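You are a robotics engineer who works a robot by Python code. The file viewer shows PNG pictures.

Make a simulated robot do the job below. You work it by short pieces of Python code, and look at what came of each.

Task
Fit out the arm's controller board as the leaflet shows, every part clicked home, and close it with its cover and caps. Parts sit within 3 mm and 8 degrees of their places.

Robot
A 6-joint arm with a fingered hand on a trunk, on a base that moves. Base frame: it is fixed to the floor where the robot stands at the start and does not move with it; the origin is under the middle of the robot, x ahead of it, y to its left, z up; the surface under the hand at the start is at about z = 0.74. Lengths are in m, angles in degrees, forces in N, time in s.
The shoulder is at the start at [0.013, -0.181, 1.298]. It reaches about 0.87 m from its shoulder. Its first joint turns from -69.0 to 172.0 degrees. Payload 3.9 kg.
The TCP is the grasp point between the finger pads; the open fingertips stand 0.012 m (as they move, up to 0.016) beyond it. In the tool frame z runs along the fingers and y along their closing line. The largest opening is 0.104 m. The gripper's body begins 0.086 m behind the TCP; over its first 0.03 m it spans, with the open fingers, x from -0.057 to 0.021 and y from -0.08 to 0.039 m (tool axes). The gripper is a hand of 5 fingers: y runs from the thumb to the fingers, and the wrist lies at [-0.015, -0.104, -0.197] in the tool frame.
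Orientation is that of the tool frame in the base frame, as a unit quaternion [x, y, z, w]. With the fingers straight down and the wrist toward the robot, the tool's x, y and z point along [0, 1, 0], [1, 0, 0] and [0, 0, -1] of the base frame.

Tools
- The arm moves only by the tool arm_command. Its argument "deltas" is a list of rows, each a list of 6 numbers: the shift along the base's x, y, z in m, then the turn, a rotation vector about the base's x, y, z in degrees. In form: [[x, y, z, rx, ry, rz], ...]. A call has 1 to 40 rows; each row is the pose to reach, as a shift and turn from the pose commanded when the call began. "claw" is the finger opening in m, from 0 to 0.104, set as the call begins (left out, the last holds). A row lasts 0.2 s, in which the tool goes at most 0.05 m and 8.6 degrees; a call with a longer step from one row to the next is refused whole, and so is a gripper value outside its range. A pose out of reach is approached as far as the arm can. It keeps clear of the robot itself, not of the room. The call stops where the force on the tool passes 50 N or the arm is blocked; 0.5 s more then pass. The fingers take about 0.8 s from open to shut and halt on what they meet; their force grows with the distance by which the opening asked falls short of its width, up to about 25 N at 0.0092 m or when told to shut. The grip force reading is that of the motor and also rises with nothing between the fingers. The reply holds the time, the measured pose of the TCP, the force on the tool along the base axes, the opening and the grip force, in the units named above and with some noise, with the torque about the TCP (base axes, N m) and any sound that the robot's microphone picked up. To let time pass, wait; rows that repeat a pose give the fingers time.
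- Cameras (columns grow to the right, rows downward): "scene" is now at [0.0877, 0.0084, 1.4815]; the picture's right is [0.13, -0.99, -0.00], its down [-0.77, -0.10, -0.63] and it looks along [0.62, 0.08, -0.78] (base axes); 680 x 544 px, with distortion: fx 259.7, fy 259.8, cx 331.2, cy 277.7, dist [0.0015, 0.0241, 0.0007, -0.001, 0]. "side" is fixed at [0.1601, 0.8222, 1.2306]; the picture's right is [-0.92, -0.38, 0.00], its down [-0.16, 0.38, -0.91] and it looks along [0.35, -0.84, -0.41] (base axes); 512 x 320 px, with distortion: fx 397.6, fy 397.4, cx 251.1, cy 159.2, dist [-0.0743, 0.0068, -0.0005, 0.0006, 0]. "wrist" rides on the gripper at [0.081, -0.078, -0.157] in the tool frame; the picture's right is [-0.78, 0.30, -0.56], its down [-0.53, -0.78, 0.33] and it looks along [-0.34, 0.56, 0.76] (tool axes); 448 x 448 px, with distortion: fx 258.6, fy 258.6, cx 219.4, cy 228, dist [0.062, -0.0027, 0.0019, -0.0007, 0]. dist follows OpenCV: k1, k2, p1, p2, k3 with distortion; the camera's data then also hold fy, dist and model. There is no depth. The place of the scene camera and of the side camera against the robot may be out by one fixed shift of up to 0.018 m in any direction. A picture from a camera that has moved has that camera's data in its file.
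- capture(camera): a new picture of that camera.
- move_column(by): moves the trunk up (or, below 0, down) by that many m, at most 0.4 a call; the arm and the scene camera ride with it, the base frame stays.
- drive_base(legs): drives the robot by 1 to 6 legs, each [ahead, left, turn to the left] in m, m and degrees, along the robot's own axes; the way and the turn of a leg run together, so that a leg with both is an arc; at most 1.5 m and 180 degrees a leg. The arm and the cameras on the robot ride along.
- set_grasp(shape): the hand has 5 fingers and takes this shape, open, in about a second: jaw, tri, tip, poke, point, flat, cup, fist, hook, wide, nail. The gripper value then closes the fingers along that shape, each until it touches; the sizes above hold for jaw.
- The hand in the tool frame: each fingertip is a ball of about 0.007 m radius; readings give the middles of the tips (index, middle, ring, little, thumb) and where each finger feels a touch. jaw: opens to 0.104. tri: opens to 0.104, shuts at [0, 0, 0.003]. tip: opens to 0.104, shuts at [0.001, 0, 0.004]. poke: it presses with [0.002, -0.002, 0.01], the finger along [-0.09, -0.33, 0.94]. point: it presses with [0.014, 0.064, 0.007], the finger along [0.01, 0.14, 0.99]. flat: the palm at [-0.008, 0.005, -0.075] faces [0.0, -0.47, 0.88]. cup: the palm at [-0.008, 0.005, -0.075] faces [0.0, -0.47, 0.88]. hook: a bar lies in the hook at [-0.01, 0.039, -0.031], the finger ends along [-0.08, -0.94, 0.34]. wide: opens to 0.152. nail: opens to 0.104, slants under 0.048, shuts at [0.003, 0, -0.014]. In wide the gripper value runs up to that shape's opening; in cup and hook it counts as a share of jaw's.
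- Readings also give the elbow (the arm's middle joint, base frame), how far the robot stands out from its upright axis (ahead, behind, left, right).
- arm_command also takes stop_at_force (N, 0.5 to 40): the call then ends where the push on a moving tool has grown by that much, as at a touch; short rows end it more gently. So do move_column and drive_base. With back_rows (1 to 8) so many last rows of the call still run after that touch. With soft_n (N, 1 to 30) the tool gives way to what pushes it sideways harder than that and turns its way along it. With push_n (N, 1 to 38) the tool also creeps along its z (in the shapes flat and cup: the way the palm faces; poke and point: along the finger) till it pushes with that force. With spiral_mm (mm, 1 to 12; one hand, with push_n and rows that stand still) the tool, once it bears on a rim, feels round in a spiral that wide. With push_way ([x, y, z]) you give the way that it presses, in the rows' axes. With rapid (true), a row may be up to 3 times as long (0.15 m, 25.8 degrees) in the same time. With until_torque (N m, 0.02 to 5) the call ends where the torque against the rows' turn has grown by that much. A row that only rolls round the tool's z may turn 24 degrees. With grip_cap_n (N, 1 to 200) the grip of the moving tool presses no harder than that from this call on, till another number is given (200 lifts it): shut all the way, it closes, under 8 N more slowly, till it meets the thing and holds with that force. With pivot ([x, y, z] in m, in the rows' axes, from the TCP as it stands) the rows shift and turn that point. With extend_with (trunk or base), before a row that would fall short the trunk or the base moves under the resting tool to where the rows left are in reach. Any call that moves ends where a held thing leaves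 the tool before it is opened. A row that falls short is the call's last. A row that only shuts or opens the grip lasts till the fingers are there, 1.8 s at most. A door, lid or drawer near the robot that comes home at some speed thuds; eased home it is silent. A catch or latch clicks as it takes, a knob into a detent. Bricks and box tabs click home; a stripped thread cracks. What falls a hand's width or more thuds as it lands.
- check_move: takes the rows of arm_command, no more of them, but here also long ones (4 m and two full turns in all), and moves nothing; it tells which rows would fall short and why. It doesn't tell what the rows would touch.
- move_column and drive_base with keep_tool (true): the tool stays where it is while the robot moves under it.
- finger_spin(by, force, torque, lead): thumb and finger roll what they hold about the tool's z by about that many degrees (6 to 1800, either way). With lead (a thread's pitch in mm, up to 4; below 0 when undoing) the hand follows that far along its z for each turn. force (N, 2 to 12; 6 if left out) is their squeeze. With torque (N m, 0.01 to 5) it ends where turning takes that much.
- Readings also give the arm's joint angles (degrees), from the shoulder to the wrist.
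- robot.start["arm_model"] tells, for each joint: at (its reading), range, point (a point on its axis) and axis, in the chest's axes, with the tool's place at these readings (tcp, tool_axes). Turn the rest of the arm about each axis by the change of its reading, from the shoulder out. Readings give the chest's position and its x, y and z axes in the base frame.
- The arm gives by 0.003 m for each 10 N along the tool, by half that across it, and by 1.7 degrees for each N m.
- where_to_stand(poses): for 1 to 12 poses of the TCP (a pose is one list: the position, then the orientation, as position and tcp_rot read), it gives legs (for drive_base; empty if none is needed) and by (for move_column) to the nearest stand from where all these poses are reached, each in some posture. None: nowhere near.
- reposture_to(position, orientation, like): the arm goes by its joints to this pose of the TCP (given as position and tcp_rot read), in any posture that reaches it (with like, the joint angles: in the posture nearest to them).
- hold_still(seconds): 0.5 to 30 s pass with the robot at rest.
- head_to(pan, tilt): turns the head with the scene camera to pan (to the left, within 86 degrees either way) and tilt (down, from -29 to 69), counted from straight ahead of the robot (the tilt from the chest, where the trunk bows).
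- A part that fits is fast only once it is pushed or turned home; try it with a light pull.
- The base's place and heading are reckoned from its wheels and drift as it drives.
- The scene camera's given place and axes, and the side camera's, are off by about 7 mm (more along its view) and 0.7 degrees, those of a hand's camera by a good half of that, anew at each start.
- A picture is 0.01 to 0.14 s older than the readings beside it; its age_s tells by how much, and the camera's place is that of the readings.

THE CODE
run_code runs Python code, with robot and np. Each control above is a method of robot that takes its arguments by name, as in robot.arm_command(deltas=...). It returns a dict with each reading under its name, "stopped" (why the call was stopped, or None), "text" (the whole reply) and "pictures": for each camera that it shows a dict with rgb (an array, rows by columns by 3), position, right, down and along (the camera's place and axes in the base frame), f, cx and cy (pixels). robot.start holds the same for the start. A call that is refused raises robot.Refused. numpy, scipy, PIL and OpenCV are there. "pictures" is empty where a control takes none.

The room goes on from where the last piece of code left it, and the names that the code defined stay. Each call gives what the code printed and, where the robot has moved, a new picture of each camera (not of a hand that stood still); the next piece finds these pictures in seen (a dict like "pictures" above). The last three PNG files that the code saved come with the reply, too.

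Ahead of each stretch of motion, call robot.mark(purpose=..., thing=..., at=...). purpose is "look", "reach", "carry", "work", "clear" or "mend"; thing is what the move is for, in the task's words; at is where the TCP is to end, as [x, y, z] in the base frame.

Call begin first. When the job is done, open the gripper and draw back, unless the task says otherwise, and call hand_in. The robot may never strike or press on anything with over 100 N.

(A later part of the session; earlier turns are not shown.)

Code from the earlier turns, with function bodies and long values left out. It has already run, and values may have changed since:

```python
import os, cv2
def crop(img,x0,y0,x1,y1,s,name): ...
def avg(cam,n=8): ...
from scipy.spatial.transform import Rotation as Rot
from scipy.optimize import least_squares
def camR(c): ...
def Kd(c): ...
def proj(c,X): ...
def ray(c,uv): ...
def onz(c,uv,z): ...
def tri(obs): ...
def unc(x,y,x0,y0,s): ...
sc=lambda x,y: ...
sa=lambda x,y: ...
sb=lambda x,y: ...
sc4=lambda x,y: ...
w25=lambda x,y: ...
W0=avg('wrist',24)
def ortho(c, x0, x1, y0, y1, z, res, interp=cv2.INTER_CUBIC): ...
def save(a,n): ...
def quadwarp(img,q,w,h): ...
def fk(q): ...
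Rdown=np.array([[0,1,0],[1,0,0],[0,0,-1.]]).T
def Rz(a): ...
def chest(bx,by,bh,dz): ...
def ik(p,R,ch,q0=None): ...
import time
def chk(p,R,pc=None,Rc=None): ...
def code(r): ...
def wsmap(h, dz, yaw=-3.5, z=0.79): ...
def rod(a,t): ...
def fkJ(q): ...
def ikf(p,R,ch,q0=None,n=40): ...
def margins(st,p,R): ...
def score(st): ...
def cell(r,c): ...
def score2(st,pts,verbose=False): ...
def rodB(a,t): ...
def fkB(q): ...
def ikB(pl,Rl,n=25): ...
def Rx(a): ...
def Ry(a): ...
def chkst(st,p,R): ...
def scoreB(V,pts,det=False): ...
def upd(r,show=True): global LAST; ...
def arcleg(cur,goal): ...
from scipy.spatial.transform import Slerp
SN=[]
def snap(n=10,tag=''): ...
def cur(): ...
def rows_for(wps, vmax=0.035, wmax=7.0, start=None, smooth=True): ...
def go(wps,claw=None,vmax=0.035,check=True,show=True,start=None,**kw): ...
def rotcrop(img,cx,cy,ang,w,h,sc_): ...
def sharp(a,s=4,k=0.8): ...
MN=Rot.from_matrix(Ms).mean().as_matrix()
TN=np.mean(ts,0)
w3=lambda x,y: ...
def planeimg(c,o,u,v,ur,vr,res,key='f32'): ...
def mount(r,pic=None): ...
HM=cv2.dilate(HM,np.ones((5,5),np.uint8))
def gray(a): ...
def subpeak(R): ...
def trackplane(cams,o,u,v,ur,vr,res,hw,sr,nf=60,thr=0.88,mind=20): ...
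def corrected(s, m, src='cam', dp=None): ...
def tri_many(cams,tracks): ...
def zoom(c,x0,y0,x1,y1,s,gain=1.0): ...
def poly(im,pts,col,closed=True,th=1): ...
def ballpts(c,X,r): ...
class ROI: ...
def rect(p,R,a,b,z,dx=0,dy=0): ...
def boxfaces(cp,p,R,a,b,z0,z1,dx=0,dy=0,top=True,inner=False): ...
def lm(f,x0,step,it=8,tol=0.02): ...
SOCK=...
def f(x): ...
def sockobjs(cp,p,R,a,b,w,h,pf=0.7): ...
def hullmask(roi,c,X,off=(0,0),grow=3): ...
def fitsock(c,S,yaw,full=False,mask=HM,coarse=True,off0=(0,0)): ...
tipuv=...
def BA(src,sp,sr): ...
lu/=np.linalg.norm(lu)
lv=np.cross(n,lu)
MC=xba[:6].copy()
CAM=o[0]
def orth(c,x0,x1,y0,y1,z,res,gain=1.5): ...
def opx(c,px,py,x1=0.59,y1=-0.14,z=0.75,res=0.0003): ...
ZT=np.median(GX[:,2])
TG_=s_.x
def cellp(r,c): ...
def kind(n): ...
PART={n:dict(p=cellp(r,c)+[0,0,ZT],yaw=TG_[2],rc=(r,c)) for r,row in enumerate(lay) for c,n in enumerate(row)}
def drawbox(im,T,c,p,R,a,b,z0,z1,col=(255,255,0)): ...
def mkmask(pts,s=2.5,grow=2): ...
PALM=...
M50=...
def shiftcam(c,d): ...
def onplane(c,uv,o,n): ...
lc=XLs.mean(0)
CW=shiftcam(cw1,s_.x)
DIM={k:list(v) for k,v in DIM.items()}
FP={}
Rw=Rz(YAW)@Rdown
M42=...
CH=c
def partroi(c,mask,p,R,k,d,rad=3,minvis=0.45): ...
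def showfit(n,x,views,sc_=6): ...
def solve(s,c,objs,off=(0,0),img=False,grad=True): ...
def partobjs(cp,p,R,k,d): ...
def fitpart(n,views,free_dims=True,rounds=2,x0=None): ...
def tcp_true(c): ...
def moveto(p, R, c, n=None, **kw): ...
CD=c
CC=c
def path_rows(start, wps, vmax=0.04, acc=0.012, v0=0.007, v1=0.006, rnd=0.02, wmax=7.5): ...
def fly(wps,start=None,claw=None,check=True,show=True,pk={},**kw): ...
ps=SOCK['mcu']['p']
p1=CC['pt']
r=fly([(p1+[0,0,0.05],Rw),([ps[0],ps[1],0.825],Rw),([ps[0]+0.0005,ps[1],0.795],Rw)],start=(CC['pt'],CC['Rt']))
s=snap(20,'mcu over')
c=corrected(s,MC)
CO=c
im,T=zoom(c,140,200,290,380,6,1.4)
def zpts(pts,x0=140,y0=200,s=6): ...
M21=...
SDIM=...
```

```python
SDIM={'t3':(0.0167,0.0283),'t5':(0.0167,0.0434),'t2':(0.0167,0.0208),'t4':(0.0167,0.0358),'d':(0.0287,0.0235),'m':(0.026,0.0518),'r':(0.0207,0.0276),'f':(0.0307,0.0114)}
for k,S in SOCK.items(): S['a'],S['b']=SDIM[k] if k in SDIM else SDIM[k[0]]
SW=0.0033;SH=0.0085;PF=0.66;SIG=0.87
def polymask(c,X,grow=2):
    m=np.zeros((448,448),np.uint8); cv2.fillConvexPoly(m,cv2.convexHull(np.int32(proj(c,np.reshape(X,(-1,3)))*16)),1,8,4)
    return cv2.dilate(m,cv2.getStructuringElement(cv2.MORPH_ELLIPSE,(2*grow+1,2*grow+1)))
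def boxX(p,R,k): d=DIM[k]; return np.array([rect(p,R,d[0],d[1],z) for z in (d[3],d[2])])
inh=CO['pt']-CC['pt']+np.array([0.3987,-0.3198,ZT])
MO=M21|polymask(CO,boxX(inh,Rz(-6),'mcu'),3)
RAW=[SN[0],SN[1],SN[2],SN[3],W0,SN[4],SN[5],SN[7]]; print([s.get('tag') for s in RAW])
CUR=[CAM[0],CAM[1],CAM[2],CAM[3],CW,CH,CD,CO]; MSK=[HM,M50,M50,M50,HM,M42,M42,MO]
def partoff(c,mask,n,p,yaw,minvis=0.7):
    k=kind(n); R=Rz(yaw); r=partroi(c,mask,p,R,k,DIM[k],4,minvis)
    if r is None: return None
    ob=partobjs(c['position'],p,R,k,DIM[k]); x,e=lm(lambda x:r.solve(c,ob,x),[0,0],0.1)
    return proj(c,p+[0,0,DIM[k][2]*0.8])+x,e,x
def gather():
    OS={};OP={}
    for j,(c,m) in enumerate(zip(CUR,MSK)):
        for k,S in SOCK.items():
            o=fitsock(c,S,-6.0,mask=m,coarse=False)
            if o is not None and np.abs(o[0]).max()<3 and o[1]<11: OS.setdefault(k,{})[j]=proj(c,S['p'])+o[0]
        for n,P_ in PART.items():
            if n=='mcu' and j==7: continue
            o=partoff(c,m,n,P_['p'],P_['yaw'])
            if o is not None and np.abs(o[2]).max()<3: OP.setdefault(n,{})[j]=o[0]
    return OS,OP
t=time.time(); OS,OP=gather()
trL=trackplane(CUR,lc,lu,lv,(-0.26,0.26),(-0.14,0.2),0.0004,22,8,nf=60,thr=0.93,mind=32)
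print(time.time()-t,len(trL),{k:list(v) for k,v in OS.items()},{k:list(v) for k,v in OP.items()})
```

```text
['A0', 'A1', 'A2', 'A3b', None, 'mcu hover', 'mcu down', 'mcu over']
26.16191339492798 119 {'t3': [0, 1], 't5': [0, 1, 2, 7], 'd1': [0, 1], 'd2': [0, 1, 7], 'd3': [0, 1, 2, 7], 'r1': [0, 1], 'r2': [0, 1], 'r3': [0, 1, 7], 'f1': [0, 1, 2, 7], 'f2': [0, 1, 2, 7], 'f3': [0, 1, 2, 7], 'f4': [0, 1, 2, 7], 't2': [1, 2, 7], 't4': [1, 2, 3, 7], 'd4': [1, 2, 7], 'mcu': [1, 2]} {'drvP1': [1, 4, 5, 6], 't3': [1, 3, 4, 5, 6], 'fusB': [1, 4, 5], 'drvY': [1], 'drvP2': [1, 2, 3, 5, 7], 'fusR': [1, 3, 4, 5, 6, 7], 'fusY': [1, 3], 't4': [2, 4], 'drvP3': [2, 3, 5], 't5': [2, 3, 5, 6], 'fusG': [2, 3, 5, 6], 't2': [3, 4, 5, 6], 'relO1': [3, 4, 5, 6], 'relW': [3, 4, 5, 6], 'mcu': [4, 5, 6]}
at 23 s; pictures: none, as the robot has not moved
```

```python
SKEYS=list(SOCK); PKEYS=[n for n in PART if n in OP]; KINDS=['t','drv','mcu','rel','fus']
def kidx(n): k=kind(n); return 0 if k[0]=='t' else KINDS.index(k)
rowof=lambda k:0 if k[0]=='t' else 1 if k[0] in 'dm' else 2
BO=np.array([0.4575,0.0225,0])
def withK(c,K):
    c['f']=258.6*(1+K[0]); c['fy']=258.6*(1+K[0]); c['cx']=219.4+K[1]*100; c['cy']=228+K[2]*100; c['dist']=np.array([0.062+K[3],-0.0027,0.0019,-0.0007,0]); return c
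def unpack(x):
    i=0; o={}
    for nm,n in (('m',6),('K',4),('dp',6*len(RAW)),('b',5),('by',16),('px',2*len(PKEYS)),('pz',5)):
        o[nm]=x[i:i+n]; i+=n
    return o
def bapts(o):
    XS=np.array([BO+Rz(np.degrees(o['b'][0]))@[o['b'][2+rowof(k)],o['by'][i],0]+[0,0,o['b'][1]] for i,k in enumerate(SKEYS)])
    XP=np.array([np.r_[o['px'][2*i:2*i+2],ZT+DIM[kind(n)][2]*0.8+o['pz'][kidx(n)]] for i,n in enumerate(PKEYS)])
    return XS,XP
def obsres(cams,X,keys,OB):
    out=[]
    for j,c in enumerate(cams):
        ii=[i for i,k in enumerate(keys) if j in OB.get(k,{})]
        if ii: out.append((proj(c,X[ii])-np.array([OB[keys[i]][j] for i in ii])).ravel())
    return np.concatenate(out)
def baf(x,src,ret=False,sp=0.0007,sr=0.002):
    o=unpack(x); dp=o['dp'].reshape(-1,6); cams=[withK(corrected(s,o['m'],src,dp[j]),o['K']) for j,s in enumerate(RAW)]
    XS,XP=bapts(o); XL,rL=tri_many(cams,trL); rS=obsres(cams,XS,SKEYS,OS); rP=obsres(cams,XP,PKEYS,OP)
    c0=XL.mean(0); n=np.linalg.svd(XL-c0,full_matrices=False)[2][2]; n*=np.sign(n[2])
    tp=proj(cams[3],cams[3]['pt']+cams[3]['Rt']@SN[3]['tips'][0])-tipuv
    W=np.tile([sp,sp,sp,sr,sr,sr],(len(RAW),1)); W[4]=[0.05,0.05,0.001,0.003,0.003,0.1]
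    grip=(cams[6]['Rt'].T@(XP[PKEYS.index('mcu')]-cams[6]['pt']))[1]-0.0000
    if ret: return o,cams,XS,XP,rL,rS,rP,tp,grip,XL
    return np.r_[rL/0.15,rS/0.12,rP/0.25,(XL-c0)@n/0.0007,tp/1.0,grip/0.001,o['m'][:3]/0.004,o['m'][3:]/0.007,o['K']/[0.004,0.008,0.008,0.005],(dp/W).ravel(),o['pz']/0.002]
dp0=np.zeros((len(RAW),6)); dp0[4,:2]=(CW['pt']-corrected(W0,MC)['pt'])[:2]; dp0[4,5]=-0.0345
x0=np.r_[MC,np.zeros(4),dp0.ravel(),np.radians(-6),0.7635,0.052,0,-0.052,[(Rz(6)@(SOCK[k]['p']-BO))[1] for k in SKEYS],np.concatenate([PART[n]['p'][:2] for n in PKEYS]),np.zeros(5)]
RES={}
for src in ('cam','tcp'):
    t=time.time(); s_=least_squares(baf,x0,args=(src,),loss='soft_l1',x_scale=0.001,max_nfev=25); R_=baf(s_.x,src,True); o=R_[0]; RES[src]=(s_.x,R_)
    print(src,round(s_.cost,1),'t',round(time.time()-t),'mount',o['m'][:3]*1000,np.degrees(o['m'][3:]),'K',o['K'],'rms',[round(1.48*np.median(np.abs(v)),3) for v in R_[4:7]],R_[7],R_[8])
    print(np.round(o['dp'].reshape(-1,6)*[1e3,1e3,1e3,57.3,57.3,57.3],2)); print(np.degrees(o['b'][0]),o['b'][1:],np.round(o['by']*1000,1),o['pz'])
```

```text
cam 179.7 t 12 mount [-3.2864  5.3149  7.7783] [-0.0568  0.0439  0.023 ] K [-0.0005 -0.0037 -0.0016  0.0002] rms [np.float64(0.023), np.float64(0.054), np.float64(0.11)] [-0.0236  0.7975] 0.0001559823406299748
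[[ -0.22   0.83  -0.01  -0.04   0.03   0.03]
 [ -0.59  -0.39  -0.09  -0.08  -0.13  -0.02]
 [  0.59  -0.25  -0.25  -0.02   0.03   0.02]
 [  0.87   0.04   0.72  -0.01  -0.05  -0.06]
 [ -2.86 -18.6   -0.37  -0.06   0.03  -1.88]
 [  0.09   0.43   0.45   0.03  -0.     0.01]
 [ -1.17  -0.25  -0.01   0.11   0.03   0.01]
 [  0.18  -0.13  -0.42   0.03  -0.02   0.  ]]
-5.77647727331486 [ 0.7642  0.0494  0.0004 -0.0536] [ 86.3  30.3 -22.4 -71.4  93.3  55.4  17.5 -20.4 -74.3  93.3  55.4  17.4 -18.2 -43.2 -68.2 -93.1] [-0.0001  0.0012 -0.0025  0.0001  0.0004]
tcp 183.7 t 15 mount [-3.5823  5.0423  8.3512] [-0.1154  0.0539  0.0396] K [-0.0023 -0.0039 -0.0001 -0.0005] rms [np.float64(0.023), np.float64(0.056), np.float64(0.115)] [0.0541 0.3967] -0.00014982581974254454
[[ -0.04   0.15  -0.18  -0.05   0.08  -0.12]
 [ -0.34   0.14  -1.27  -0.1   -0.01  -0.06]
 [ -0.29  -0.07   1.3    0.03  -0.03   0.08]
 [  1.42  -0.23   0.01   0.05  -0.03   0.04]
 [ -2.92 -18.84  -0.19  -0.07  -0.01  -1.9 ]
 [ -0.57   0.43   0.68  -0.05  -0.04  -0.03]
 [  0.08  -0.37   0.24   0.12   0.11   0.03]
 [  0.39  -0.02  -0.8   -0.05  -0.12   0.03]]
-5.8398999359804264 [ 0.7647  0.0489 -0.     -0.0539] [ 86.   30.1 -22.6 -71.5  93.   55.1  17.2 -20.6 -74.4  92.9  55.   17.1 -18.5 -43.5 -68.4 -93.2] [ 0.0001  0.0014 -0.0025  0.0003  0.0005]
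at 23 s; pictures: none, as the robot has not moved
```

```python
def adopt(x,src='cam'):
    global MC,KC,CUR,BYAW,ZS,XBA
    R_=baf(x,src,True); o=R_[0]; MC=o['m'].copy(); KC=o['K'].copy(); CUR=R_[1]; XBA=x.copy()
    BYAW=np.degrees(o['b'][0]); ZS=o['b'][1]
    for k,X in zip(SKEYS,R_[2]): SOCK[k]['p']=X.copy()
    for n,X in zip(PKEYS,R_[3]): PART[n]['p'][:2]=X[:2]; PART[n]['yaw']=-5.9
    return R_
R_=adopt(RES['cam'][0])
VIEWS=list(zip(CUR,MSK))
for n in ('mcu','relW','relO1','t2','t3','t5','fusR','fusG','fusB','drvP2','drvP3'):
    o=fitpart(n,VIEWS[:7] if n=='mcu' else VIEWS); FP[n]=o[0]; print(n,o[2],'dxy',np.round((o[0][:2]-PART[n]['p'][:2])*1000,1),round(o[0][2],1),np.round(o[0][3:]*1000,1),round(o[1],2))
def gridfit(P):
    ns=list(P); rc=np.array([PART[n]['rc'] for n in ns]); X=np.array([P[n][:2] for n in ns])
    s_=least_squares(lambda v:(v[:2]+(np.c_[-(rc[:,0]+.5)*v[3],-(rc[:,1]+.5)*v[4],0*rc[:,0]]@Rz(v[2]).T)[:,:2]-X).ravel()*1000,TG_,loss='soft_l1',f_scale=0.3)
    print(s_.x,dict(zip(ns,np.round(-s_.fun.reshape(-1,2),1).tolist()))); return s_.x
gridfit({n:PART[n]['p'] for n in PKEYS if len(OP[n])>1})
gridfit({n:FP[n] for n in ('mcu','relW','relO1','t2','t3','t5','fusR','fusG','fusB','drvP2','drvP3')})
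```

```text
mcu 3 dxy [ 0. -0.] -5.6 [27.1 52.3 13.1  2.1 18.7 12.1  6.2 18.2] 4.09
relW 5 dxy [-0.1  0.1] -5.6 [20.  25.8 30.3  1.7] 5.58
relO1 4 dxy [0.1 1.1] -2.5 [20.1 27.5 30.  -1.3] 9.89
t2 4 dxy [0.2 0.1] -5.7 [16.2 17.9 18.2  0.7] 5.07
t3 5 dxy [-0.1 -0. ] -5.5 [16.1 25.4 18.6  1.3] 3.45
t5 4 dxy [ 0.1 -0. ] -5.9 [16.  40.6 18.5  1.4] 3.48
fusR 6 dxy [0.1 0.1] -5.9 [29.1  9.8 21.8  2.1] 5.04
fusG 4 dxy [ 0.1 -1.2] -6.1 [29.4  9.9 20.6  0.9] 4.77
fusB 3 dxy [0.1 0. ] -5.9 [29.1  9.5 21.7  2.3] 3.15
drvP2 6 dxy [-0. -0.] -5.9 [27.2 22.4 18.8  0.3  3.5 15.9  4.1  6.5] 3.53
drvP3 4 dxy [ 0.3 -0. ] -5.7 [27.3 22.7 18.8  2.9  3.4 14.8  4.4  6.7] 4.78
[ 0.5649 -0.1726 -5.8528  0.0601  0.0661] {'t2': [-0.2, -0.0], 'relO1': [-0.0, 0.0], 'drvP1': [0.1, 0.2], 'relW': [0.1, -0.1], 't3': [-0.0, 0.0], 'fusB': [-0.0, -0.1], 'drvP2': [0.7, 0.4], 'fusR': [0.0, -0.0], 'mcu': [0.0, 0.0], 't4': [-0.3, -0.3], 'fusY': [-0.1, -0.2], 'drvP3': [-0.1, -0.1], 't5': [0.0, -0.1], 'fusG': [0.1, 0.2]}
[ 0.5649 -0.1722 -5.8457  0.06    0.0663] {'mcu': [-0.1, 0.2], 'relW': [-0.1, -0.3], 'relO1': [0.0, 1.0], 't2': [0.0, -0.2], 't3': [-0.1, -0.0], 't5': [-0.1, 0.1], 'fusR': [-0.1, -0.0], 'fusG': [-0.0, -0.6], 'fusB': [0.0, 0.1], 'drvP2': [0.6, 0.2], 'drvP3': [0.0, -0.1]}
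at 23 s; pictures: none, as the robot has not moved
```

```python
TG_=np.array([0.5649,-0.1725,-5.85,0.0601,0.0661]); YAW=-5.8; Rw=Rz(YAW)@Rdown
for n,P_ in PART.items(): P_['p']=cellp(*P_['rc'])+[0,0,ZT]; P_['yaw']=-5.85; P_['at']='tray'
DIM.update({'t2':[0.016,0.018,0.0185,0.0012],'t3':[0.016,0.0255,0.0185,0.0012],'t4':[0.016,0.033,0.0185,0.0012],'t5':[0.016,0.0406,0.0185,0.0012],'rel':[0.020,0.0259,0.0302,0.0015],'fus':[0.0291,0.0097,0.0218,0.002],'mcu':[0.027,0.0522,0.0131,0.002,0.0187,0.0121,0.0062,0.0182],'drv':[0.0273,0.0225,0.0188,0.0015,0.0035,0.0155,0.0042,0.0066]})
# leaflet mosaic
XL=R_[9]; lc=XL.mean(0); ln=np.linalg.svd(XL-lc,full_matrices=False)[2][2]; ln*=-np.sign(ln[0]); lu=np.cross([0,0,1],ln); lu/=np.linalg.norm(lu); lv=np.cross(ln,lu)
LU=(-0.27,0.23); LV=(-0.13,0.2); LRES=0.0004
def leafimg(c,mask):
    im,X,uv=planeimg(c,lc,lu,lv,LU,LV,LRES); ok=(cv2.remap(1-(mask|HM),uv[...,0],uv[...,1],cv2.INTER_NEAREST)>0)&(im.sum(-1)>0)
    J=np.abs(np.gradient(uv[...,0],axis=1)*np.gradient(uv[...,1],axis=0)-np.gradient(uv[...,0],axis=0)*np.gradient(uv[...,1],axis=1))
    return gray(im).astype(np.float32),ok,J,im
acc=0;ws=0
for c,m in VIEWS:
    g_,ok,J,im=leafimg(c,m); w=np.minimum(cv2.distanceTransform(ok.astype(np.uint8),cv2.DIST_L2,3),40)/40*np.minimum(J,0.3)**2
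    wh=np.percentile(g_[ok],85); acc=acc+im/wh*200*w[...,None]; ws=ws+w
MOS=(acc/np.maximum(ws,1e-9)[...,None]).astype(np.float32); MG=gray(MOS).astype(np.float32)
mo=np.clip(MOS,0,255).astype(np.uint8).copy(); save(mo,'a.png'); print(mo.shape)
```

```text
(825, 1250, 3)
at 23 s; pictures: a.png
```

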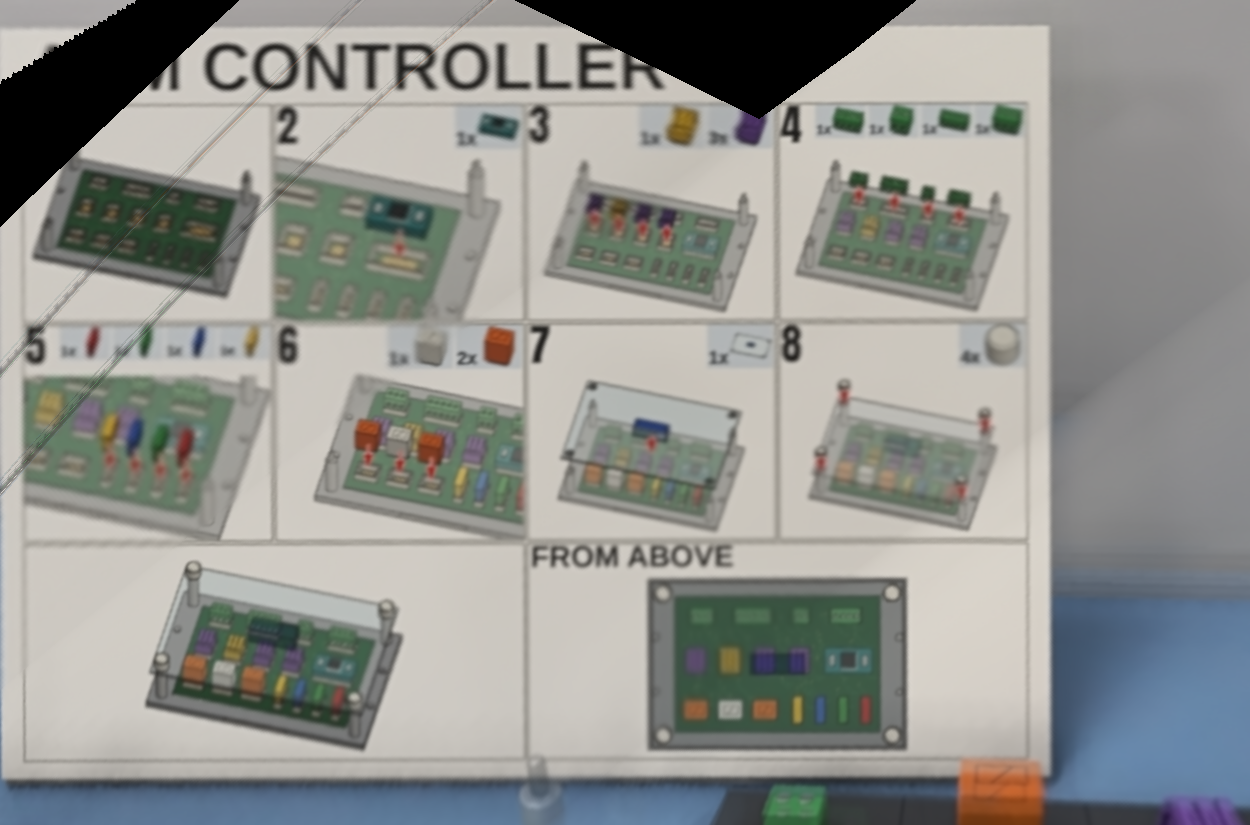

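```python
def planeimg(c,o,u,v,ur,vr,res,key='f32'):
    U,V=np.meshgrid(np.arange(ur[0],ur[1],res),np.arange(vr[1],vr[0],-res))
    X=o+U[...,None]*u+V[...,None]*v; uv=proj(c,X).astype(np.float32); D=X-c['position']
    ok=(D@np.array(c['along'])>0.55*np.linalg.norm(D,axis=-1))&(uv>2).all(-1)&(uv<445).all(-1)
    return cv2.remap(c[key],uv[...,0],uv[...,1],cv2.INTER_CUBIC)*ok[...,None],X,uv
acc=0;ws=0
for c,m in VIEWS:
    g_,ok,J,im=leafimg(c,m); w=np.minimum(cv2.distanceTransform(ok.astype(np.uint8),cv2.DIST_L2,3),40)/40*np.minimum(J,0.3)**2
    wh=np.percentile(g_[ok],85); acc=acc+im/wh*200*w[...,None]; ws=ws+w
MG=gray((acc/np.maximum(ws,1e-9)[...,None]).astype(np.float32)).astype(np.float32)
fm=np.zeros(MG.shape,np.uint8); fm[130:735,45:1020]=1; fm[100:230,:130]=0; fm[:150,700:820]=0
LF=cv2.goodFeaturesToTrack(cv2.GaussianBlur(MG,(0,0),2),120,0.02,34,mask=fm,blockSize=20).reshape(-1,2).astype(int)
def leafobs(c,mask,sr=10,hw=22):
    g_,ok,J,_=leafimg(c,mask); ok=cv2.erode(ok.astype(np.uint8),np.ones((2*hw+9,2*hw+9),np.uint8),borderValue=0); out=[]
    P3=lambda q:lc+(LU[0]+q[0]*LRES)*lu+(LV[1]-q[1]*LRES)*lv
    for x,y in LF:
        if not ok[y,x] or min(x,y)<hw+sr: continue
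        pk=subpeak(cv2.matchTemplate(g_[y-hw-sr:y+hw+sr+1,x-hw-sr:x+hw+sr+1],MG[y-hw:y+hw+1,x-hw:x+hw+1],cv2.TM_CCOEFF_NORMED))
        if pk is None or pk[1]<0.9: continue
        out.append((P3((x,y)),proj(c,P3(np.array([x,y])+pk[0]-sr)),0.12,'L'))
    return out
POSTS={}
def sockX(k): S=SOCK[k]; return np.array([rect(S['p'],Rz(BYAW),S['a'],S['b'],z) for z in (0,-SH)])
def infront(c,X): D=np.reshape(X,(-1,3))-c['position']; return np.all(D@c['along']>0.5*np.linalg.norm(D,axis=1))
def objmasks(c):
    M={}
    for n,P_ in PART.items():
        if P_['at']!='hand':
            X=boxX(P_['p'],Rz(P_['yaw']),kind(n))
            if infront(c,X): M['P'+n]=polymask(c,X,1)
    for k in SOCK:
        if infront(c,sockX(k)): M['S'+k]=polymask(c,sockX(k),1)
    return M
def others(M,skip,base):
    m=base.copy()
    for k,v in M.items():
        if k not in skip: m|=v
    return m
def sceneobs(c,mask,skip=()):
    M=objmasks(c); out=[]; filled={P_['at']:n for n,P_ in PART.items()}
    for k,S in SOCK.items():
        if k in filled or 'S'+k not in M or k in skip: continue
        o=fitsock(c,S,BYAW,mask=others(M,['S'+k],mask),coarse=False)
        if o is not None and np.abs(o[0]).max()<3.5 and o[1]<11: out.append((S['p'],proj(c,S['p'])+o[0],0.1,'S'+k))
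    for n,P_ in PART.items():
        if P_['at']=='hand' or 'P'+n not in M or n in skip: continue
        if P_['at']!='tray' and not P_.get('lm'): continue
        o=partoff(c,others(M,['P'+n,'S'+P_['at']],mask),n,P_['p'],P_['yaw'])
        if o is not None and np.abs(o[2]).max()<3.5: out.append((P_['p']+[0,0,DIM[kind(n)][2]*0.8],o[0],0.2 if P_['at']=='tray' else 0.3,'P'+n))
    return out
TMO=np.zeros(3)   # map <- odometry: x, y, yaw(deg)
def odom2map(p,R): Q=Rz(TMO[2]); return Q@p+[TMO[0],TMO[1],0],Q@R
def mkcam(s,pt,Rt):
    Rc=Rt@Rot.from_rotvec(MC[3:]).as_matrix()@MN; c=dict(s); c['position']=pt+Rt@(TN+MC[:3]); c['right'],c['down'],c['along']=Rc.T; c['Rt']=Rt; c['pt']=pt
    return withK(c,KC)
def odompose(s):
    a=corrected(s,MC,'cam'); b=corrected(s,MC,'tcp')
    return (a['pt']+b['pt'])/2,Rot.from_matrix([a['Rt'],b['Rt']]).mean().as_matrix()
def locate(s,mask,free=False,skip=(),verbose=True,scene=True):
    p0_,R0_=odom2map(*odompose(s)); mk=lambda d:mkcam(s,p0_+d[:3],Rot.from_rotvec(d[3:]).as_matrix()@R0_)
    W=np.array([0.02,0.02,0.001,0.002,0.002,0.04]) if free else np.array([0.001,0.001,0.001,0.002,0.002,0.002]); d=np.zeros(6)
    for it in range(3 if free else 2):
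        last=it==(2 if free else 1); c=mk(d); ob=leafobs(c,mask,sr=(45 if free and it==0 else 10))
        if scene and (last or len(ob)<6): ob+=sceneobs(c,mask,skip)
        if not ob: continue
        X=np.array([o[0] for o in ob]); uv=np.array([o[1] for o in ob]); sg=np.array([o[2] for o in ob])[:,None]
        nl=sum(o[3]=='L' for o in ob); sg=sg*np.array([max(1,np.sqrt(nl/12)) if o[3]=='L' else 1 for o in ob])[:,None]
        d=least_squares(lambda d:np.r_[((proj(mk(d),X)-uv)/sg).ravel(),d/W],d,loss='cauchy' if it else 'soft_l1',f_scale=1.5,x_scale=0.001).x
    c=mk(d); c['d']=d; e=np.linalg.norm(proj(c,X)-uv,axis=1); isL=np.array([o[3]=='L' for o in ob])
    if verbose: print(' loc',s['tag'],'tcp',np.round(c['pt'],4),'rot',np.round(np.degrees(Rot.from_matrix(c['Rt']@Rw.T).as_rotvec()),2),'corr',np.round(d[:3]*1000,1),np.round(np.degrees(d[3:]),2),'nL',isL.sum(),'eL',np.round(np.median(e[isL]),2) if isL.any() else None,'nS',(~isL).sum(),'eS',np.round(np.median(e[~isL]),2) if (~isL).any() else None)
    return c
def fithand(c,mask,n,pl,Rl,sig=(0.002,0.002,0.0003,0.2,0.2,3.),clutter=True):
    # pose of the held part in the tool frame; corrections along world axes
    k=kind(n); p=c['pt']+c['Rt']@pl; R=c['Rt']@Rl; x=np.zeros(6); sig=np.array(sig)
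    pose=lambda x:(p+x[:3]+R@[0,0,0.01]-Rot.from_rotvec(np.radians(x[3:])).as_matrix()@R@[0,0,0.01],Rot.from_rotvec(np.radians(x[3:])).as_matrix()@R)
    bg=[]
    if clutter:
        filled={P_['at'] for P_ in PART.values()}; uv0=proj(c,p)
        near=lambda X:np.linalg.norm(proj(c,X)-uv0)<62
        items=[(np.linalg.norm(S['p']-c['position']),sockobjs(c['position'],S['p'],Rz(BYAW),S['a'],S['b'],SW,SH,PF)[:(1 if kk in filled else 3)]) for kk,S in SOCK.items() if near(S['p'])]
        items+=[(np.linalg.norm(P_['p']-c['position'])-0.02,partobjs(c['position'],P_['p'],Rz(P_['yaw']),kind(m_),DIM[kind(m_)])) for m_,P_ in PART.items() if P_['at']!='hand' and m_!=n and near(P_['p']+[0,0,0.01])]
        for _,o in sorted(items,key=lambda t:-t[0]): bg+=o
    for rd in range(2):
        r=partroi(c,mask,*pose(x),k,DIM[k],3,0.1)
        f=lambda x:np.r_[r.solve(c,bg+partobjs(c['position'],*pose(x),k,DIM[k])),x/sig*25]
        x,e=lm(f,x,[1e-4,1e-4,1e-4,0.3,0.3,0.3])
    P_,R_=pose(x); pr=r.solve(c,bg+partobjs(c['position'],P_,R_,k,DIM[k]),img=True); w=r.w[...,None]
    vis=cv2.resize(np.clip(np.hstack([r.im*1.2,pr*1.2*(0.4+0.6*w),128+3*(r.im-pr)*w]),0,255).astype(np.uint8),None,fx=5,fy=5,interpolation=cv2.INTER_CUBIC)
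    return c['Rt'].T@(P_-c['pt']),c['Rt'].T@R_,x,e,vis
t=time.time()
cC=locate(SN[6],M21,skip=['mcu'])
pl=cC['Rt'].T@(PART['mcu']['p']-cC['pt']); Rl=cC['Rt'].T@Rz(PART['mcu']['yaw']); print('in hand by grid',pl)
PART['mcu']['at']='hand'
o1=fithand(cC,M21,'mcu',pl,Rl); print(o1[0],o1[2],o1[3])
cO=locate(SN[7],MO)
o2=fithand(cO,M21,'mcu',pl,Rl); print(o2[0],o2[2],o2[3],time.time()-t)
print('part - socket',cO['pt']+cO['Rt']@o2[0]-SOCK['mcu']['p'],np.degrees(Rot.from_matrix(cO['Rt']@o2[1]@Rz(-BYAW)).as_rotvec()))
save(o1[4],'a.png'); save(o2[4],'b.png')
```

```text
loc mcu closed tcp [ 0.3983 -0.3202  0.7689] rot [ 0.14 -0.02 -0.1 ] corr [-0.6 -0.5  0.3] [-0.07 -0.08 -0.02] nL 1 eL 0.08 nS 10 eS 0.11
in hand by grid [-0.0014  0.0004  0.0128]
[-0.0011  0.0001  0.0121] [-0.0003  0.0003  0.0007 -0.2076 -0.057   0.0969] 3.628305746246532
 loc mcu over tcp [ 0.4509 -0.0521  0.7947] rot [-0.   -0.03 -0.07] corr [ 0.4  0.  -0.8] [-0.09 -0.1   0.02] nL 43 eL 0.04 nS 14 eS 0.11
[-0.0009 -0.0004  0.0118] [-0.0008  0.0005  0.001  -0.113   0.0659 -0.1028] 5.536801583885298 14.617653131484985
part - socket [ 0.     -0.0015  0.0186] [-0.2586  0.0507 -0.1464]
at 23 s; pictures: a.png, b.png
```

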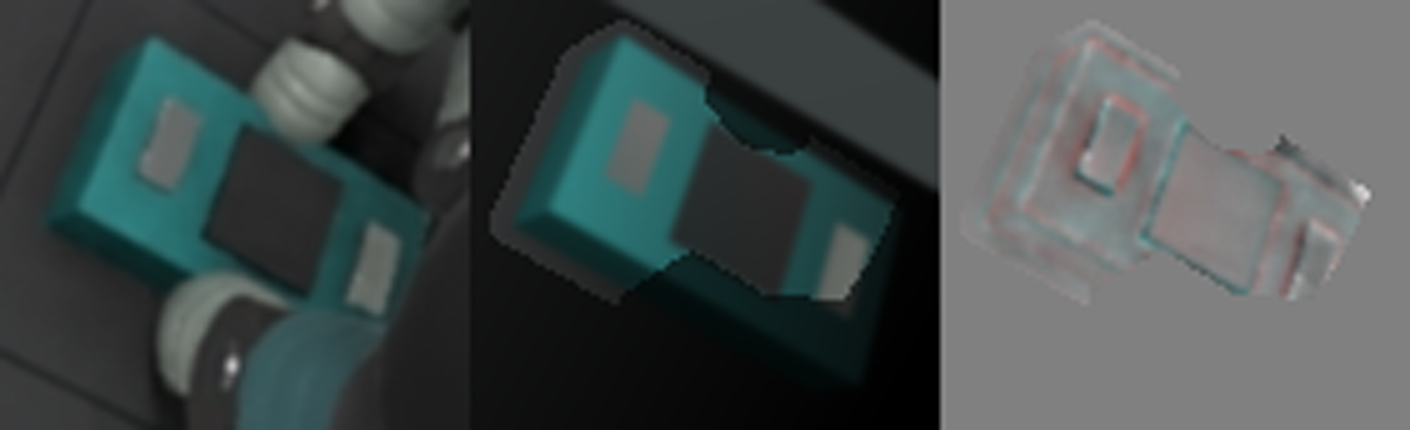

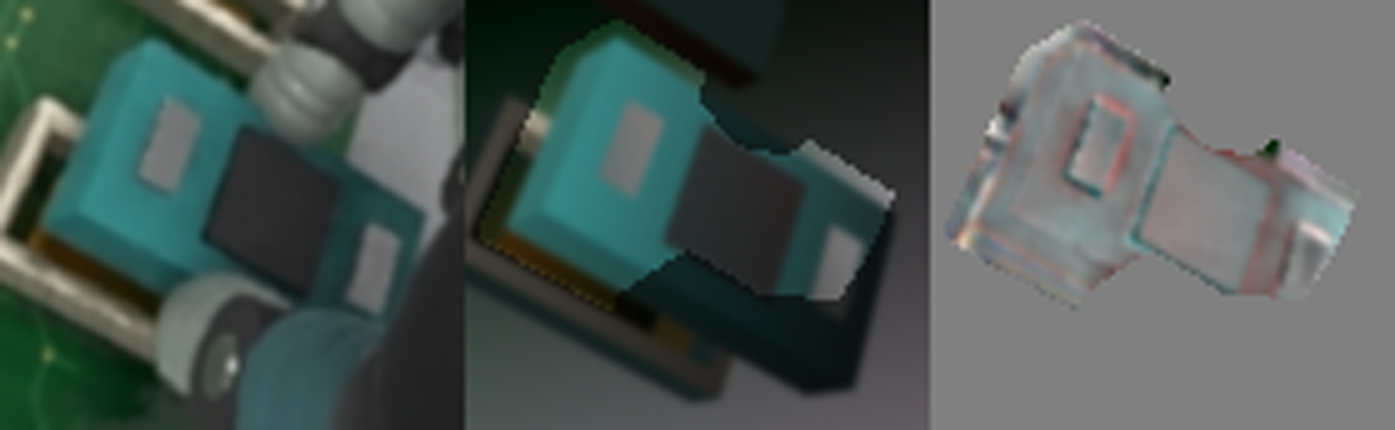

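```python
HS=(0.002,0.002,0.00001,0.05,0.05,3.)
def m2o(v): return Rz(-TMO[2])@np.asarray(v,float)
def flym(c,wps,**kw):
    # waypoints in the map frame, from the located tool pose c
    Q=Rz(-TMO[2]); return fly([(Q@np.asarray(p,float),Q@R) for p,R in wps],start=(Q@c['pt'],Q@c['Rt']),**kw)
o2=fithand(cO,M21,'mcu',pl,Rl,HS); o1=fithand(cC,M21,'mcu',pl,Rl,HS); print(o1[0],o2[0],o1[2],o2[2])
PL=pl+(o2[0]-o1[0])*0.5; RL=Rl
def goal(k,PL,RL,dz):
    R=Rz(BYAW)@RL.T; return SOCK[k]['p']+[0,0,dz]-R@PL,R
g_,Rg=goal('mcu',PL,RL,0.0100); print(g_)
r=flym(cO,[(g_,Rg)],pk=dict(v0=0.003,acc=0.001,v1=0.002),stop_at_force=3)
s=snap(12,'mcu low'); c=locate(s,MO); cL=c
print('part - socket',c['pt']+c['Rt']@PL-SOCK['mcu']['p'],np.degrees(Rot.from_matrix(c['Rt']@RL@Rz(-BYAW)).as_rotvec()))
im,T=zoom(c,140,200,290,380,6,1.4); save(im,'b.png')
crop(avg('side',6)['rgb'],245,145,305,200,14,'c.png')
```

```text
[-0.0014  0.0004  0.0128] [-0.0013  0.0001  0.0128] [-0.     -0.0001  0.     -0.0174 -0.0084  0.2335] [-0.0003  0.      0.     -0.0097  0.0016  0.0582]
[ 0.4503 -0.0502  0.787 ]
{'t': 23.7, 'stopped': None, 'position': [0.4511, -0.0513, 0.7882], 'tcp_rot': [0.743, 0.67, 0.0, -0.002], 'force': [-0.2, 0.7, -0.6], 'finger_gap': 0.0211, 'gripper_force': 20.1} touch: [[-0.0001, 0.0142, 0.0043], -, -, -, [-0.0008, -0.0128, 0.0026]] joints allow a turn about the tool's z of: [60.0, -130.0]
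 loc mcu low tcp [ 0.4507 -0.0505  0.7876] rot [-0.05 -0.01 -0.08] corr [ 0.8  0.6 -0.5] [-0.16 -0.09  0.01] nL 41 eL 0.06 nS 11 eS 0.09
part - socket [ 0.0005 -0.0004  0.0106] [-0.1948  0.0137 -0.0496]
at 24 s; pictures: scene, wrist, side, b.png, c.png
```

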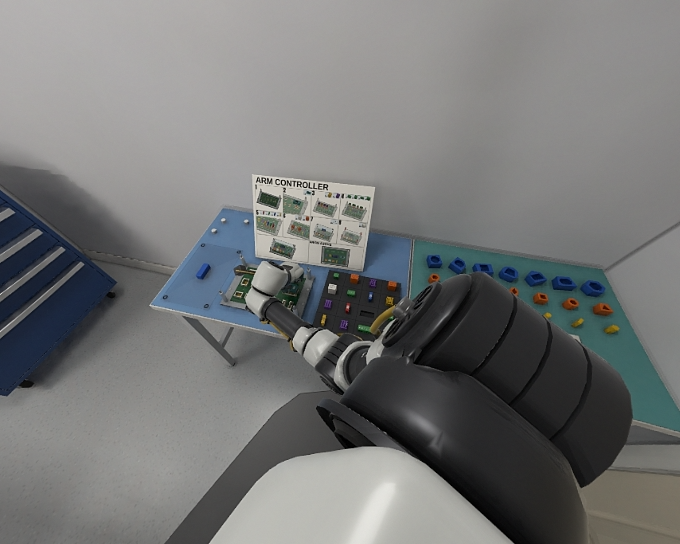

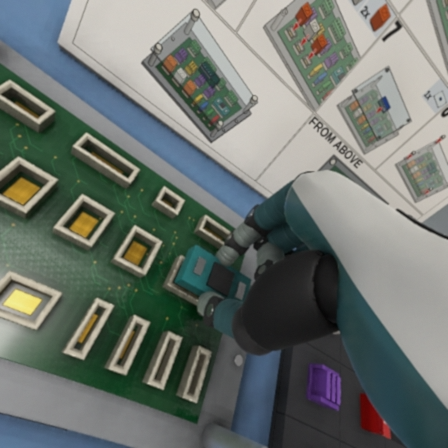

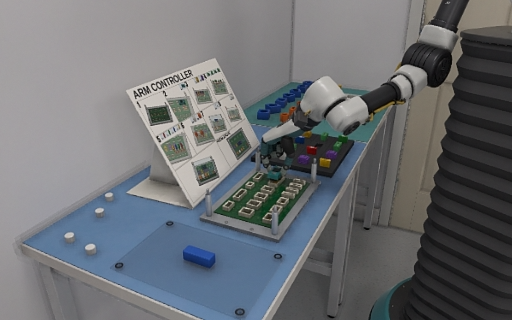

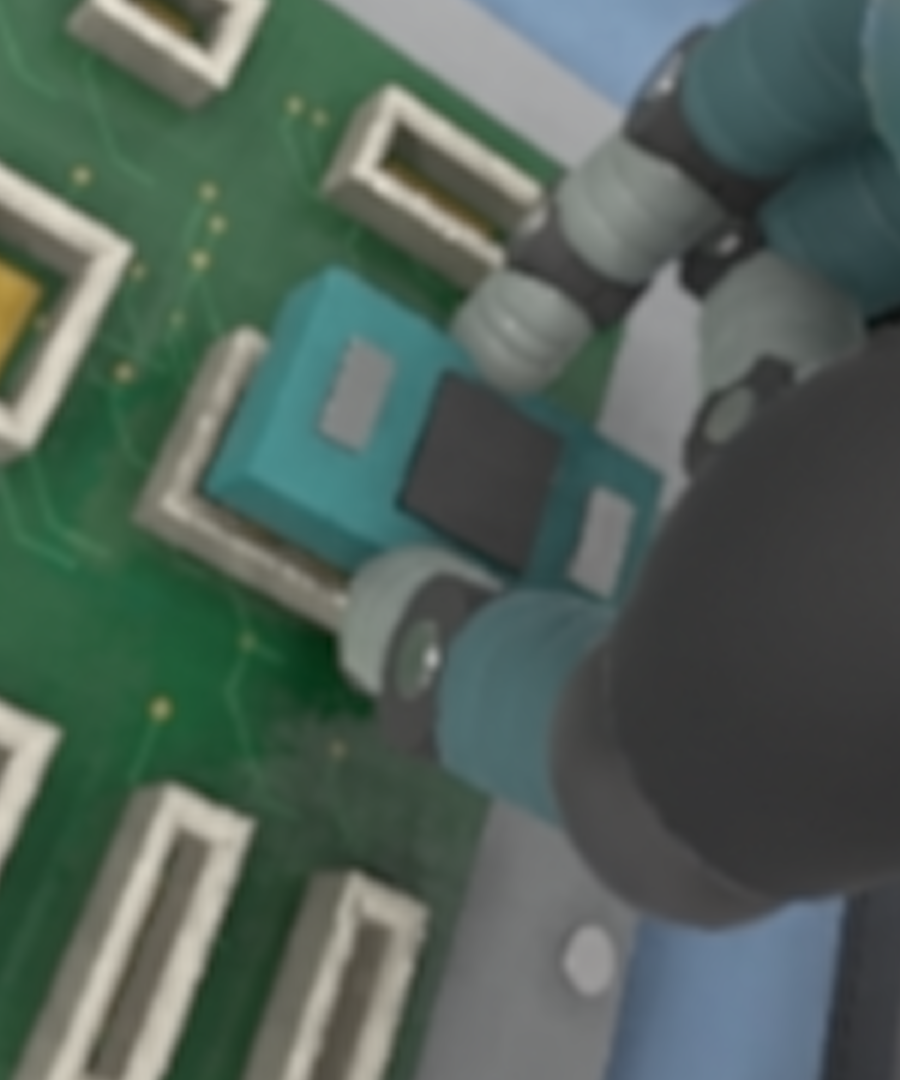

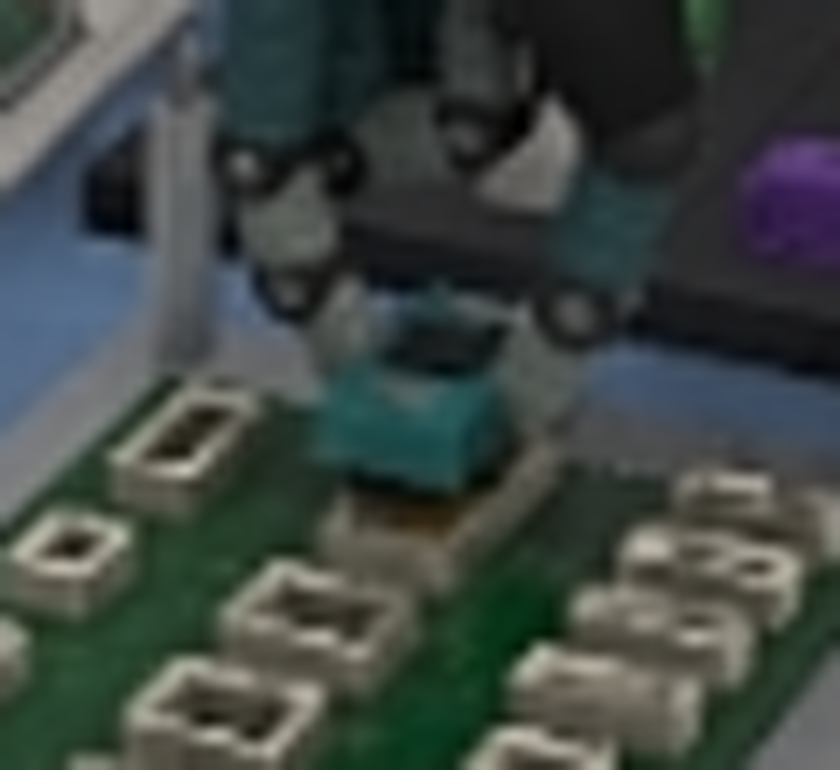

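```python
robot.mark(purpose='work',thing='controller module (step 2)',at=[float(g_[0]),float(g_[1]),0.775])
def downrows(c,gxy,zend,step=0.0015,Rg=None):
    d=m2o(np.r_[gxy[:2]-c['pt'][:2],0]); dz=zend-c['pt'][2]; n=int(np.ceil(-dz/step))
    rv=[0,0,0] if Rg is None else m2o(np.degrees(Rot.from_matrix(Rg@c['Rt'].T).as_rotvec()))
    return [[float(d[0]),float(d[1]),float(dz*(i+1)/n)]+[float(v) for v in rv] for i in range(n)]
r=upd(robot.arm_command(deltas=downrows(cL,g_,g_[2]-0.014),stop_at_force=4)); print(r['text'])
s=snap(12,'mcu touch'); c=locate(s,MO,skip=['mcu']); cT=c
o=fithand(c,M21,'mcu',PL,RL,HS); print(o[0],o[2])
print('part - socket',c['pt']+c['Rt']@PL-SOCK['mcu']['p'])
im,T=zoom(c,140,200,290,380,6,1.4); save(im,'b.png')
crop(avg('side',6)['rgb'],245,145,305,200,14,'c.png')
```

```text
{'t': 25.7, 'stopped': "stopped in row 7: the force on the tool changed by as much as was asked; the commanded pose now lies on the row's line, as far along as the tool got", 'position': [0.4509, -0.0503, 0.7816], 'tcp_rot': [0.743, 0.67, 0.001, -0.001], 'force': [1.3, 0.6, 1.4], 'finger_gap': 0.0212, 'gripper_force': 20.2} touch: [[0.0, 0.0142, 0.0041], -, -, -, [0.0003, -0.013, 0.0031]] joints allow a turn about the tool's z of: [60.0, -130.0] stopped in row 7: the force on the tool changed by as much as was asked; the commanded pose now lies on the row's line, as far along as the tool got
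t: 25.7
position: [0.4509, -0.0503, 0.7816]
tcp_rot: [0.743, 0.67, 0.001, -0.001]
force: [1.3, 0.6, 1.4]
wrist_torque: [0.02, 0.01, 0.01]
finger_gap: 0.0212
gripper_force: 20.2
shape: tip
fingertips: [[0.0003, 0.0173, 0.0035], [-0.008, -0.0014, -0.0589], [-0.0255, -0.0035, -0.0658], [-0.0377, -0.0063, -0.0705], [0.0002, -0.0183, 0.0034]]
touch: [[0.0, 0.0142, 0.0041], -, -, -, [0.0003, -0.013, 0.0031]]
joint angles: [14.4, 5.8, 0.0, 63.9, -30.4, -63.7, 73.6]
elbow: [0.1337, -0.2691, 1.0362]
joints allow a turn about the tool's z of: [60.0, -130.0]
trunk travel left (down, up): [-0.449, 0.008]
robot x, y, heading: [-0.114, -0.2616, 58.2]
stands out: [0.514, 0.314, 0.284, 0.422]
chest position: [-0.1286, -0.2859, 1.345]
chest axes: [[0.5282, 0.8491, -0.0011], [-0.8491, 0.5282, 0.0025], [0.0027, -0.0003, 1.0]]
head pan, tilt: [-50.0, 54.1]
stopped in row 7: the force on the tool changed by as much as was asked; the commanded pose now lies on the row's line, as far along as the tool got
 loc mcu touch tcp [ 0.4506 -0.0501  0.7817] rot [-0.04 -0.04 -0.07] corr [-0.1  0.3 -0.1] [-0.17 -0.01  0.04] nL 38 eL 0.06 nS 11 eS 0.15
[-0.0015  0.0004  0.0128] [ 0.0001 -0.0002  0.     -0.0157 -0.0041  0.6373]
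part - socket [0.0003 0.     0.0046]
at 26 s; pictures: scene, wrist, side, b.png, c.png
```

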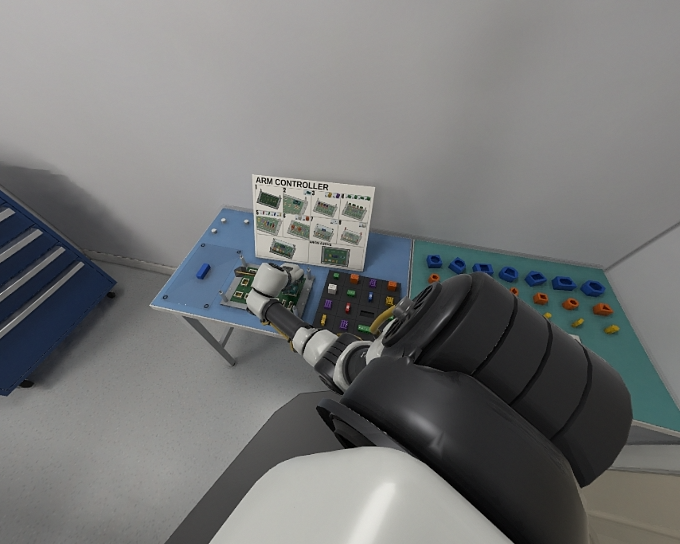

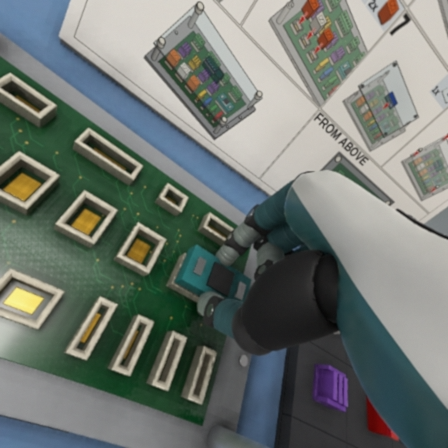

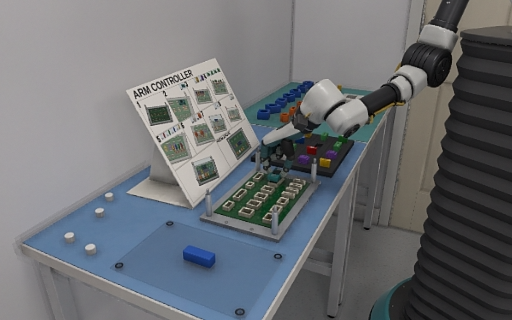

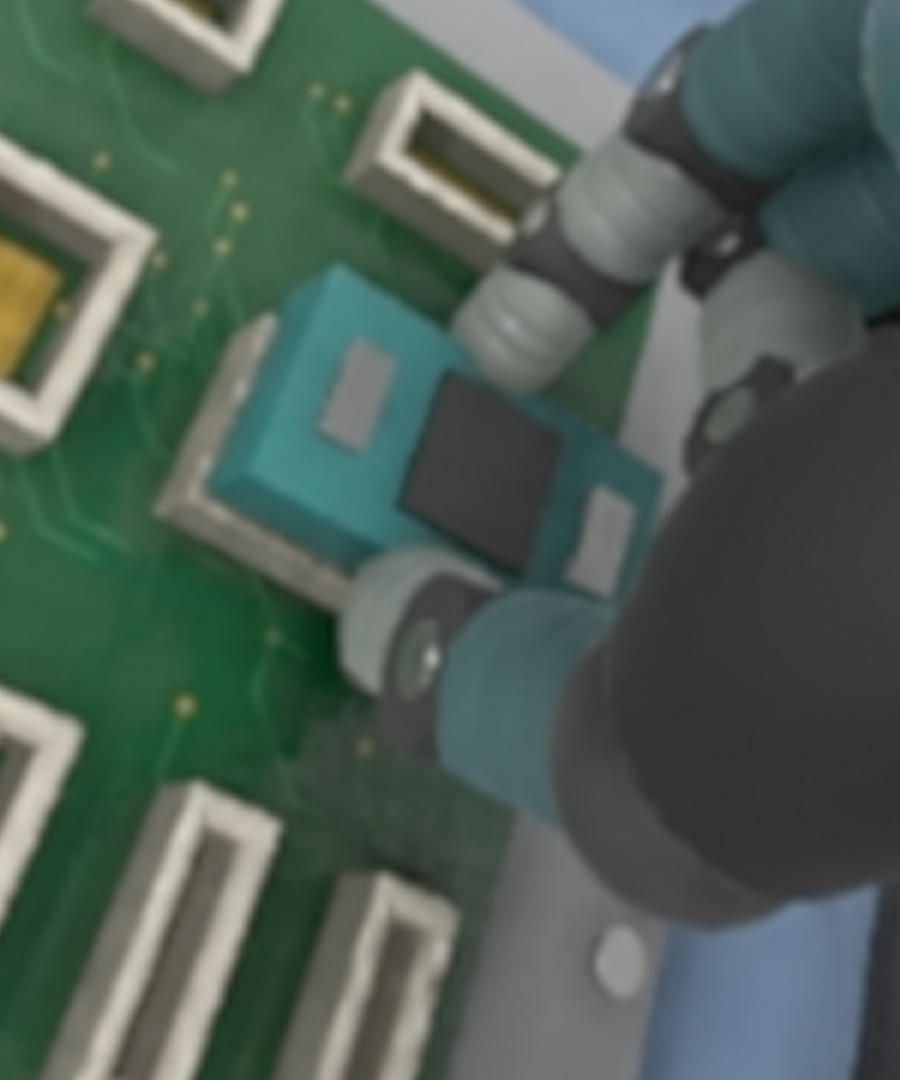

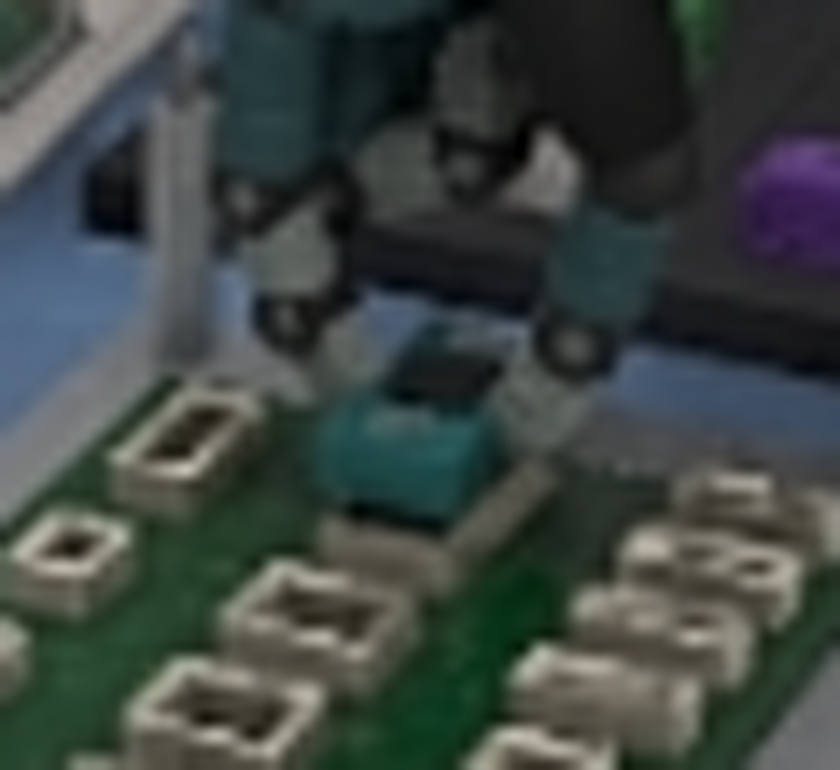

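```python
r=upd(robot.arm_command(deltas=[[0,0,-0.0015*(i+1),0,0,0] for i in range(8)],stop_at_force=12)); print(r['text'])
s=snap(12,'mcu push'); c=locate(s,MO,skip=['mcu']); cT=c
o=fithand(c,M21,'mcu',PL,RL,HS); print(o[0],o[2])
print('part - socket',c['pt']+c['Rt']@PL-SOCK['mcu']['p'])
im,T=zoom(c,140,200,290,380,6,1.4); save(im,'b.png')
crop(avg('side',6)['rgb'],245,145,305,200,14,'c.png')
```

```text
{'t': 27.6, 'stopped': "stopped in row 7: the force on the tool changed by as much as was asked; the commanded pose now lies on the row's line, as far along as the tool got", 'position': [0.4502, -0.0502, 0.7803], 'tcp_rot': [0.743, 0.669, 0.0, 0.0], 'force': [0.0, -1.7, 4.3], 'finger_gap': 0.0212, 'gripper_force': 20.3} touch: [[0.0001, 0.0138, 0.0038], -, -, -, [-0.0002, -0.0128, 0.0027]] joints allow a turn about the tool's z of: [60.0, -130.0] stopped in row 7: the force on the tool changed by as much as was asked; the commanded pose now lies on the row's line, as far along as the tool got
t: 27.6
position: [0.4502, -0.0502, 0.7803]
tcp_rot: [0.743, 0.669, 0.0, 0.0]
force: [0.0, -1.7, 4.3]
wrist_torque: [0.0, -0.04, 0.0]
finger_gap: 0.0212
gripper_force: 20.3
shape: tip
fingertips: [[0.0003, 0.0173, 0.0035], [-0.008, -0.0014, -0.0589], [-0.0255, -0.0035, -0.0658], [-0.0377, -0.0063, -0.0705], [0.0002, -0.0183, 0.0034]]
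touch: [[0.0001, 0.0138, 0.0038], -, -, -, [-0.0002, -0.0128, 0.0027]]
joint angles: [14.5, 5.8, 0.0, 63.3, -30.7, -63.3, 74.0]
elbow: [0.1292, -0.2676, 1.0345]
joints allow a turn about the tool's z of: [60.0, -130.0]
trunk travel left (down, up): [-0.449, 0.008]
robot x, y, heading: [-0.114, -0.2616, 58.2]
stands out: [0.514, 0.314, 0.284, 0.422]
chest position: [-0.129, -0.2865, 1.345]
chest axes: [[0.5282, 0.8491, -0.0006], [-0.8491, 0.5282, 0.0024], [0.0023, -0.0008, 1.0]]
head pan, tilt: [-50.0, 54.1]
stopped in row 7: the force on the tool changed by as much as was asked; the commanded pose now lies on the row's line, as far along as the tool got
 loc mcu push tcp [ 0.4506 -0.0507  0.7796] rot [-0.08 -0.07 -0.15] corr [ 0.6 -0.3 -1. ] [-0.07 -0.07  0.04] nL 38 eL 0.06 nS 11 eS 0.09
[-0.0023  0.0007  0.0128] [ 0.0003 -0.001   0.      0.0244 -0.0044  0.0222]
part - socket [ 0.0004 -0.0006  0.0026]
at 28 s; pictures: scene, wrist, side, b.png, c.png
```

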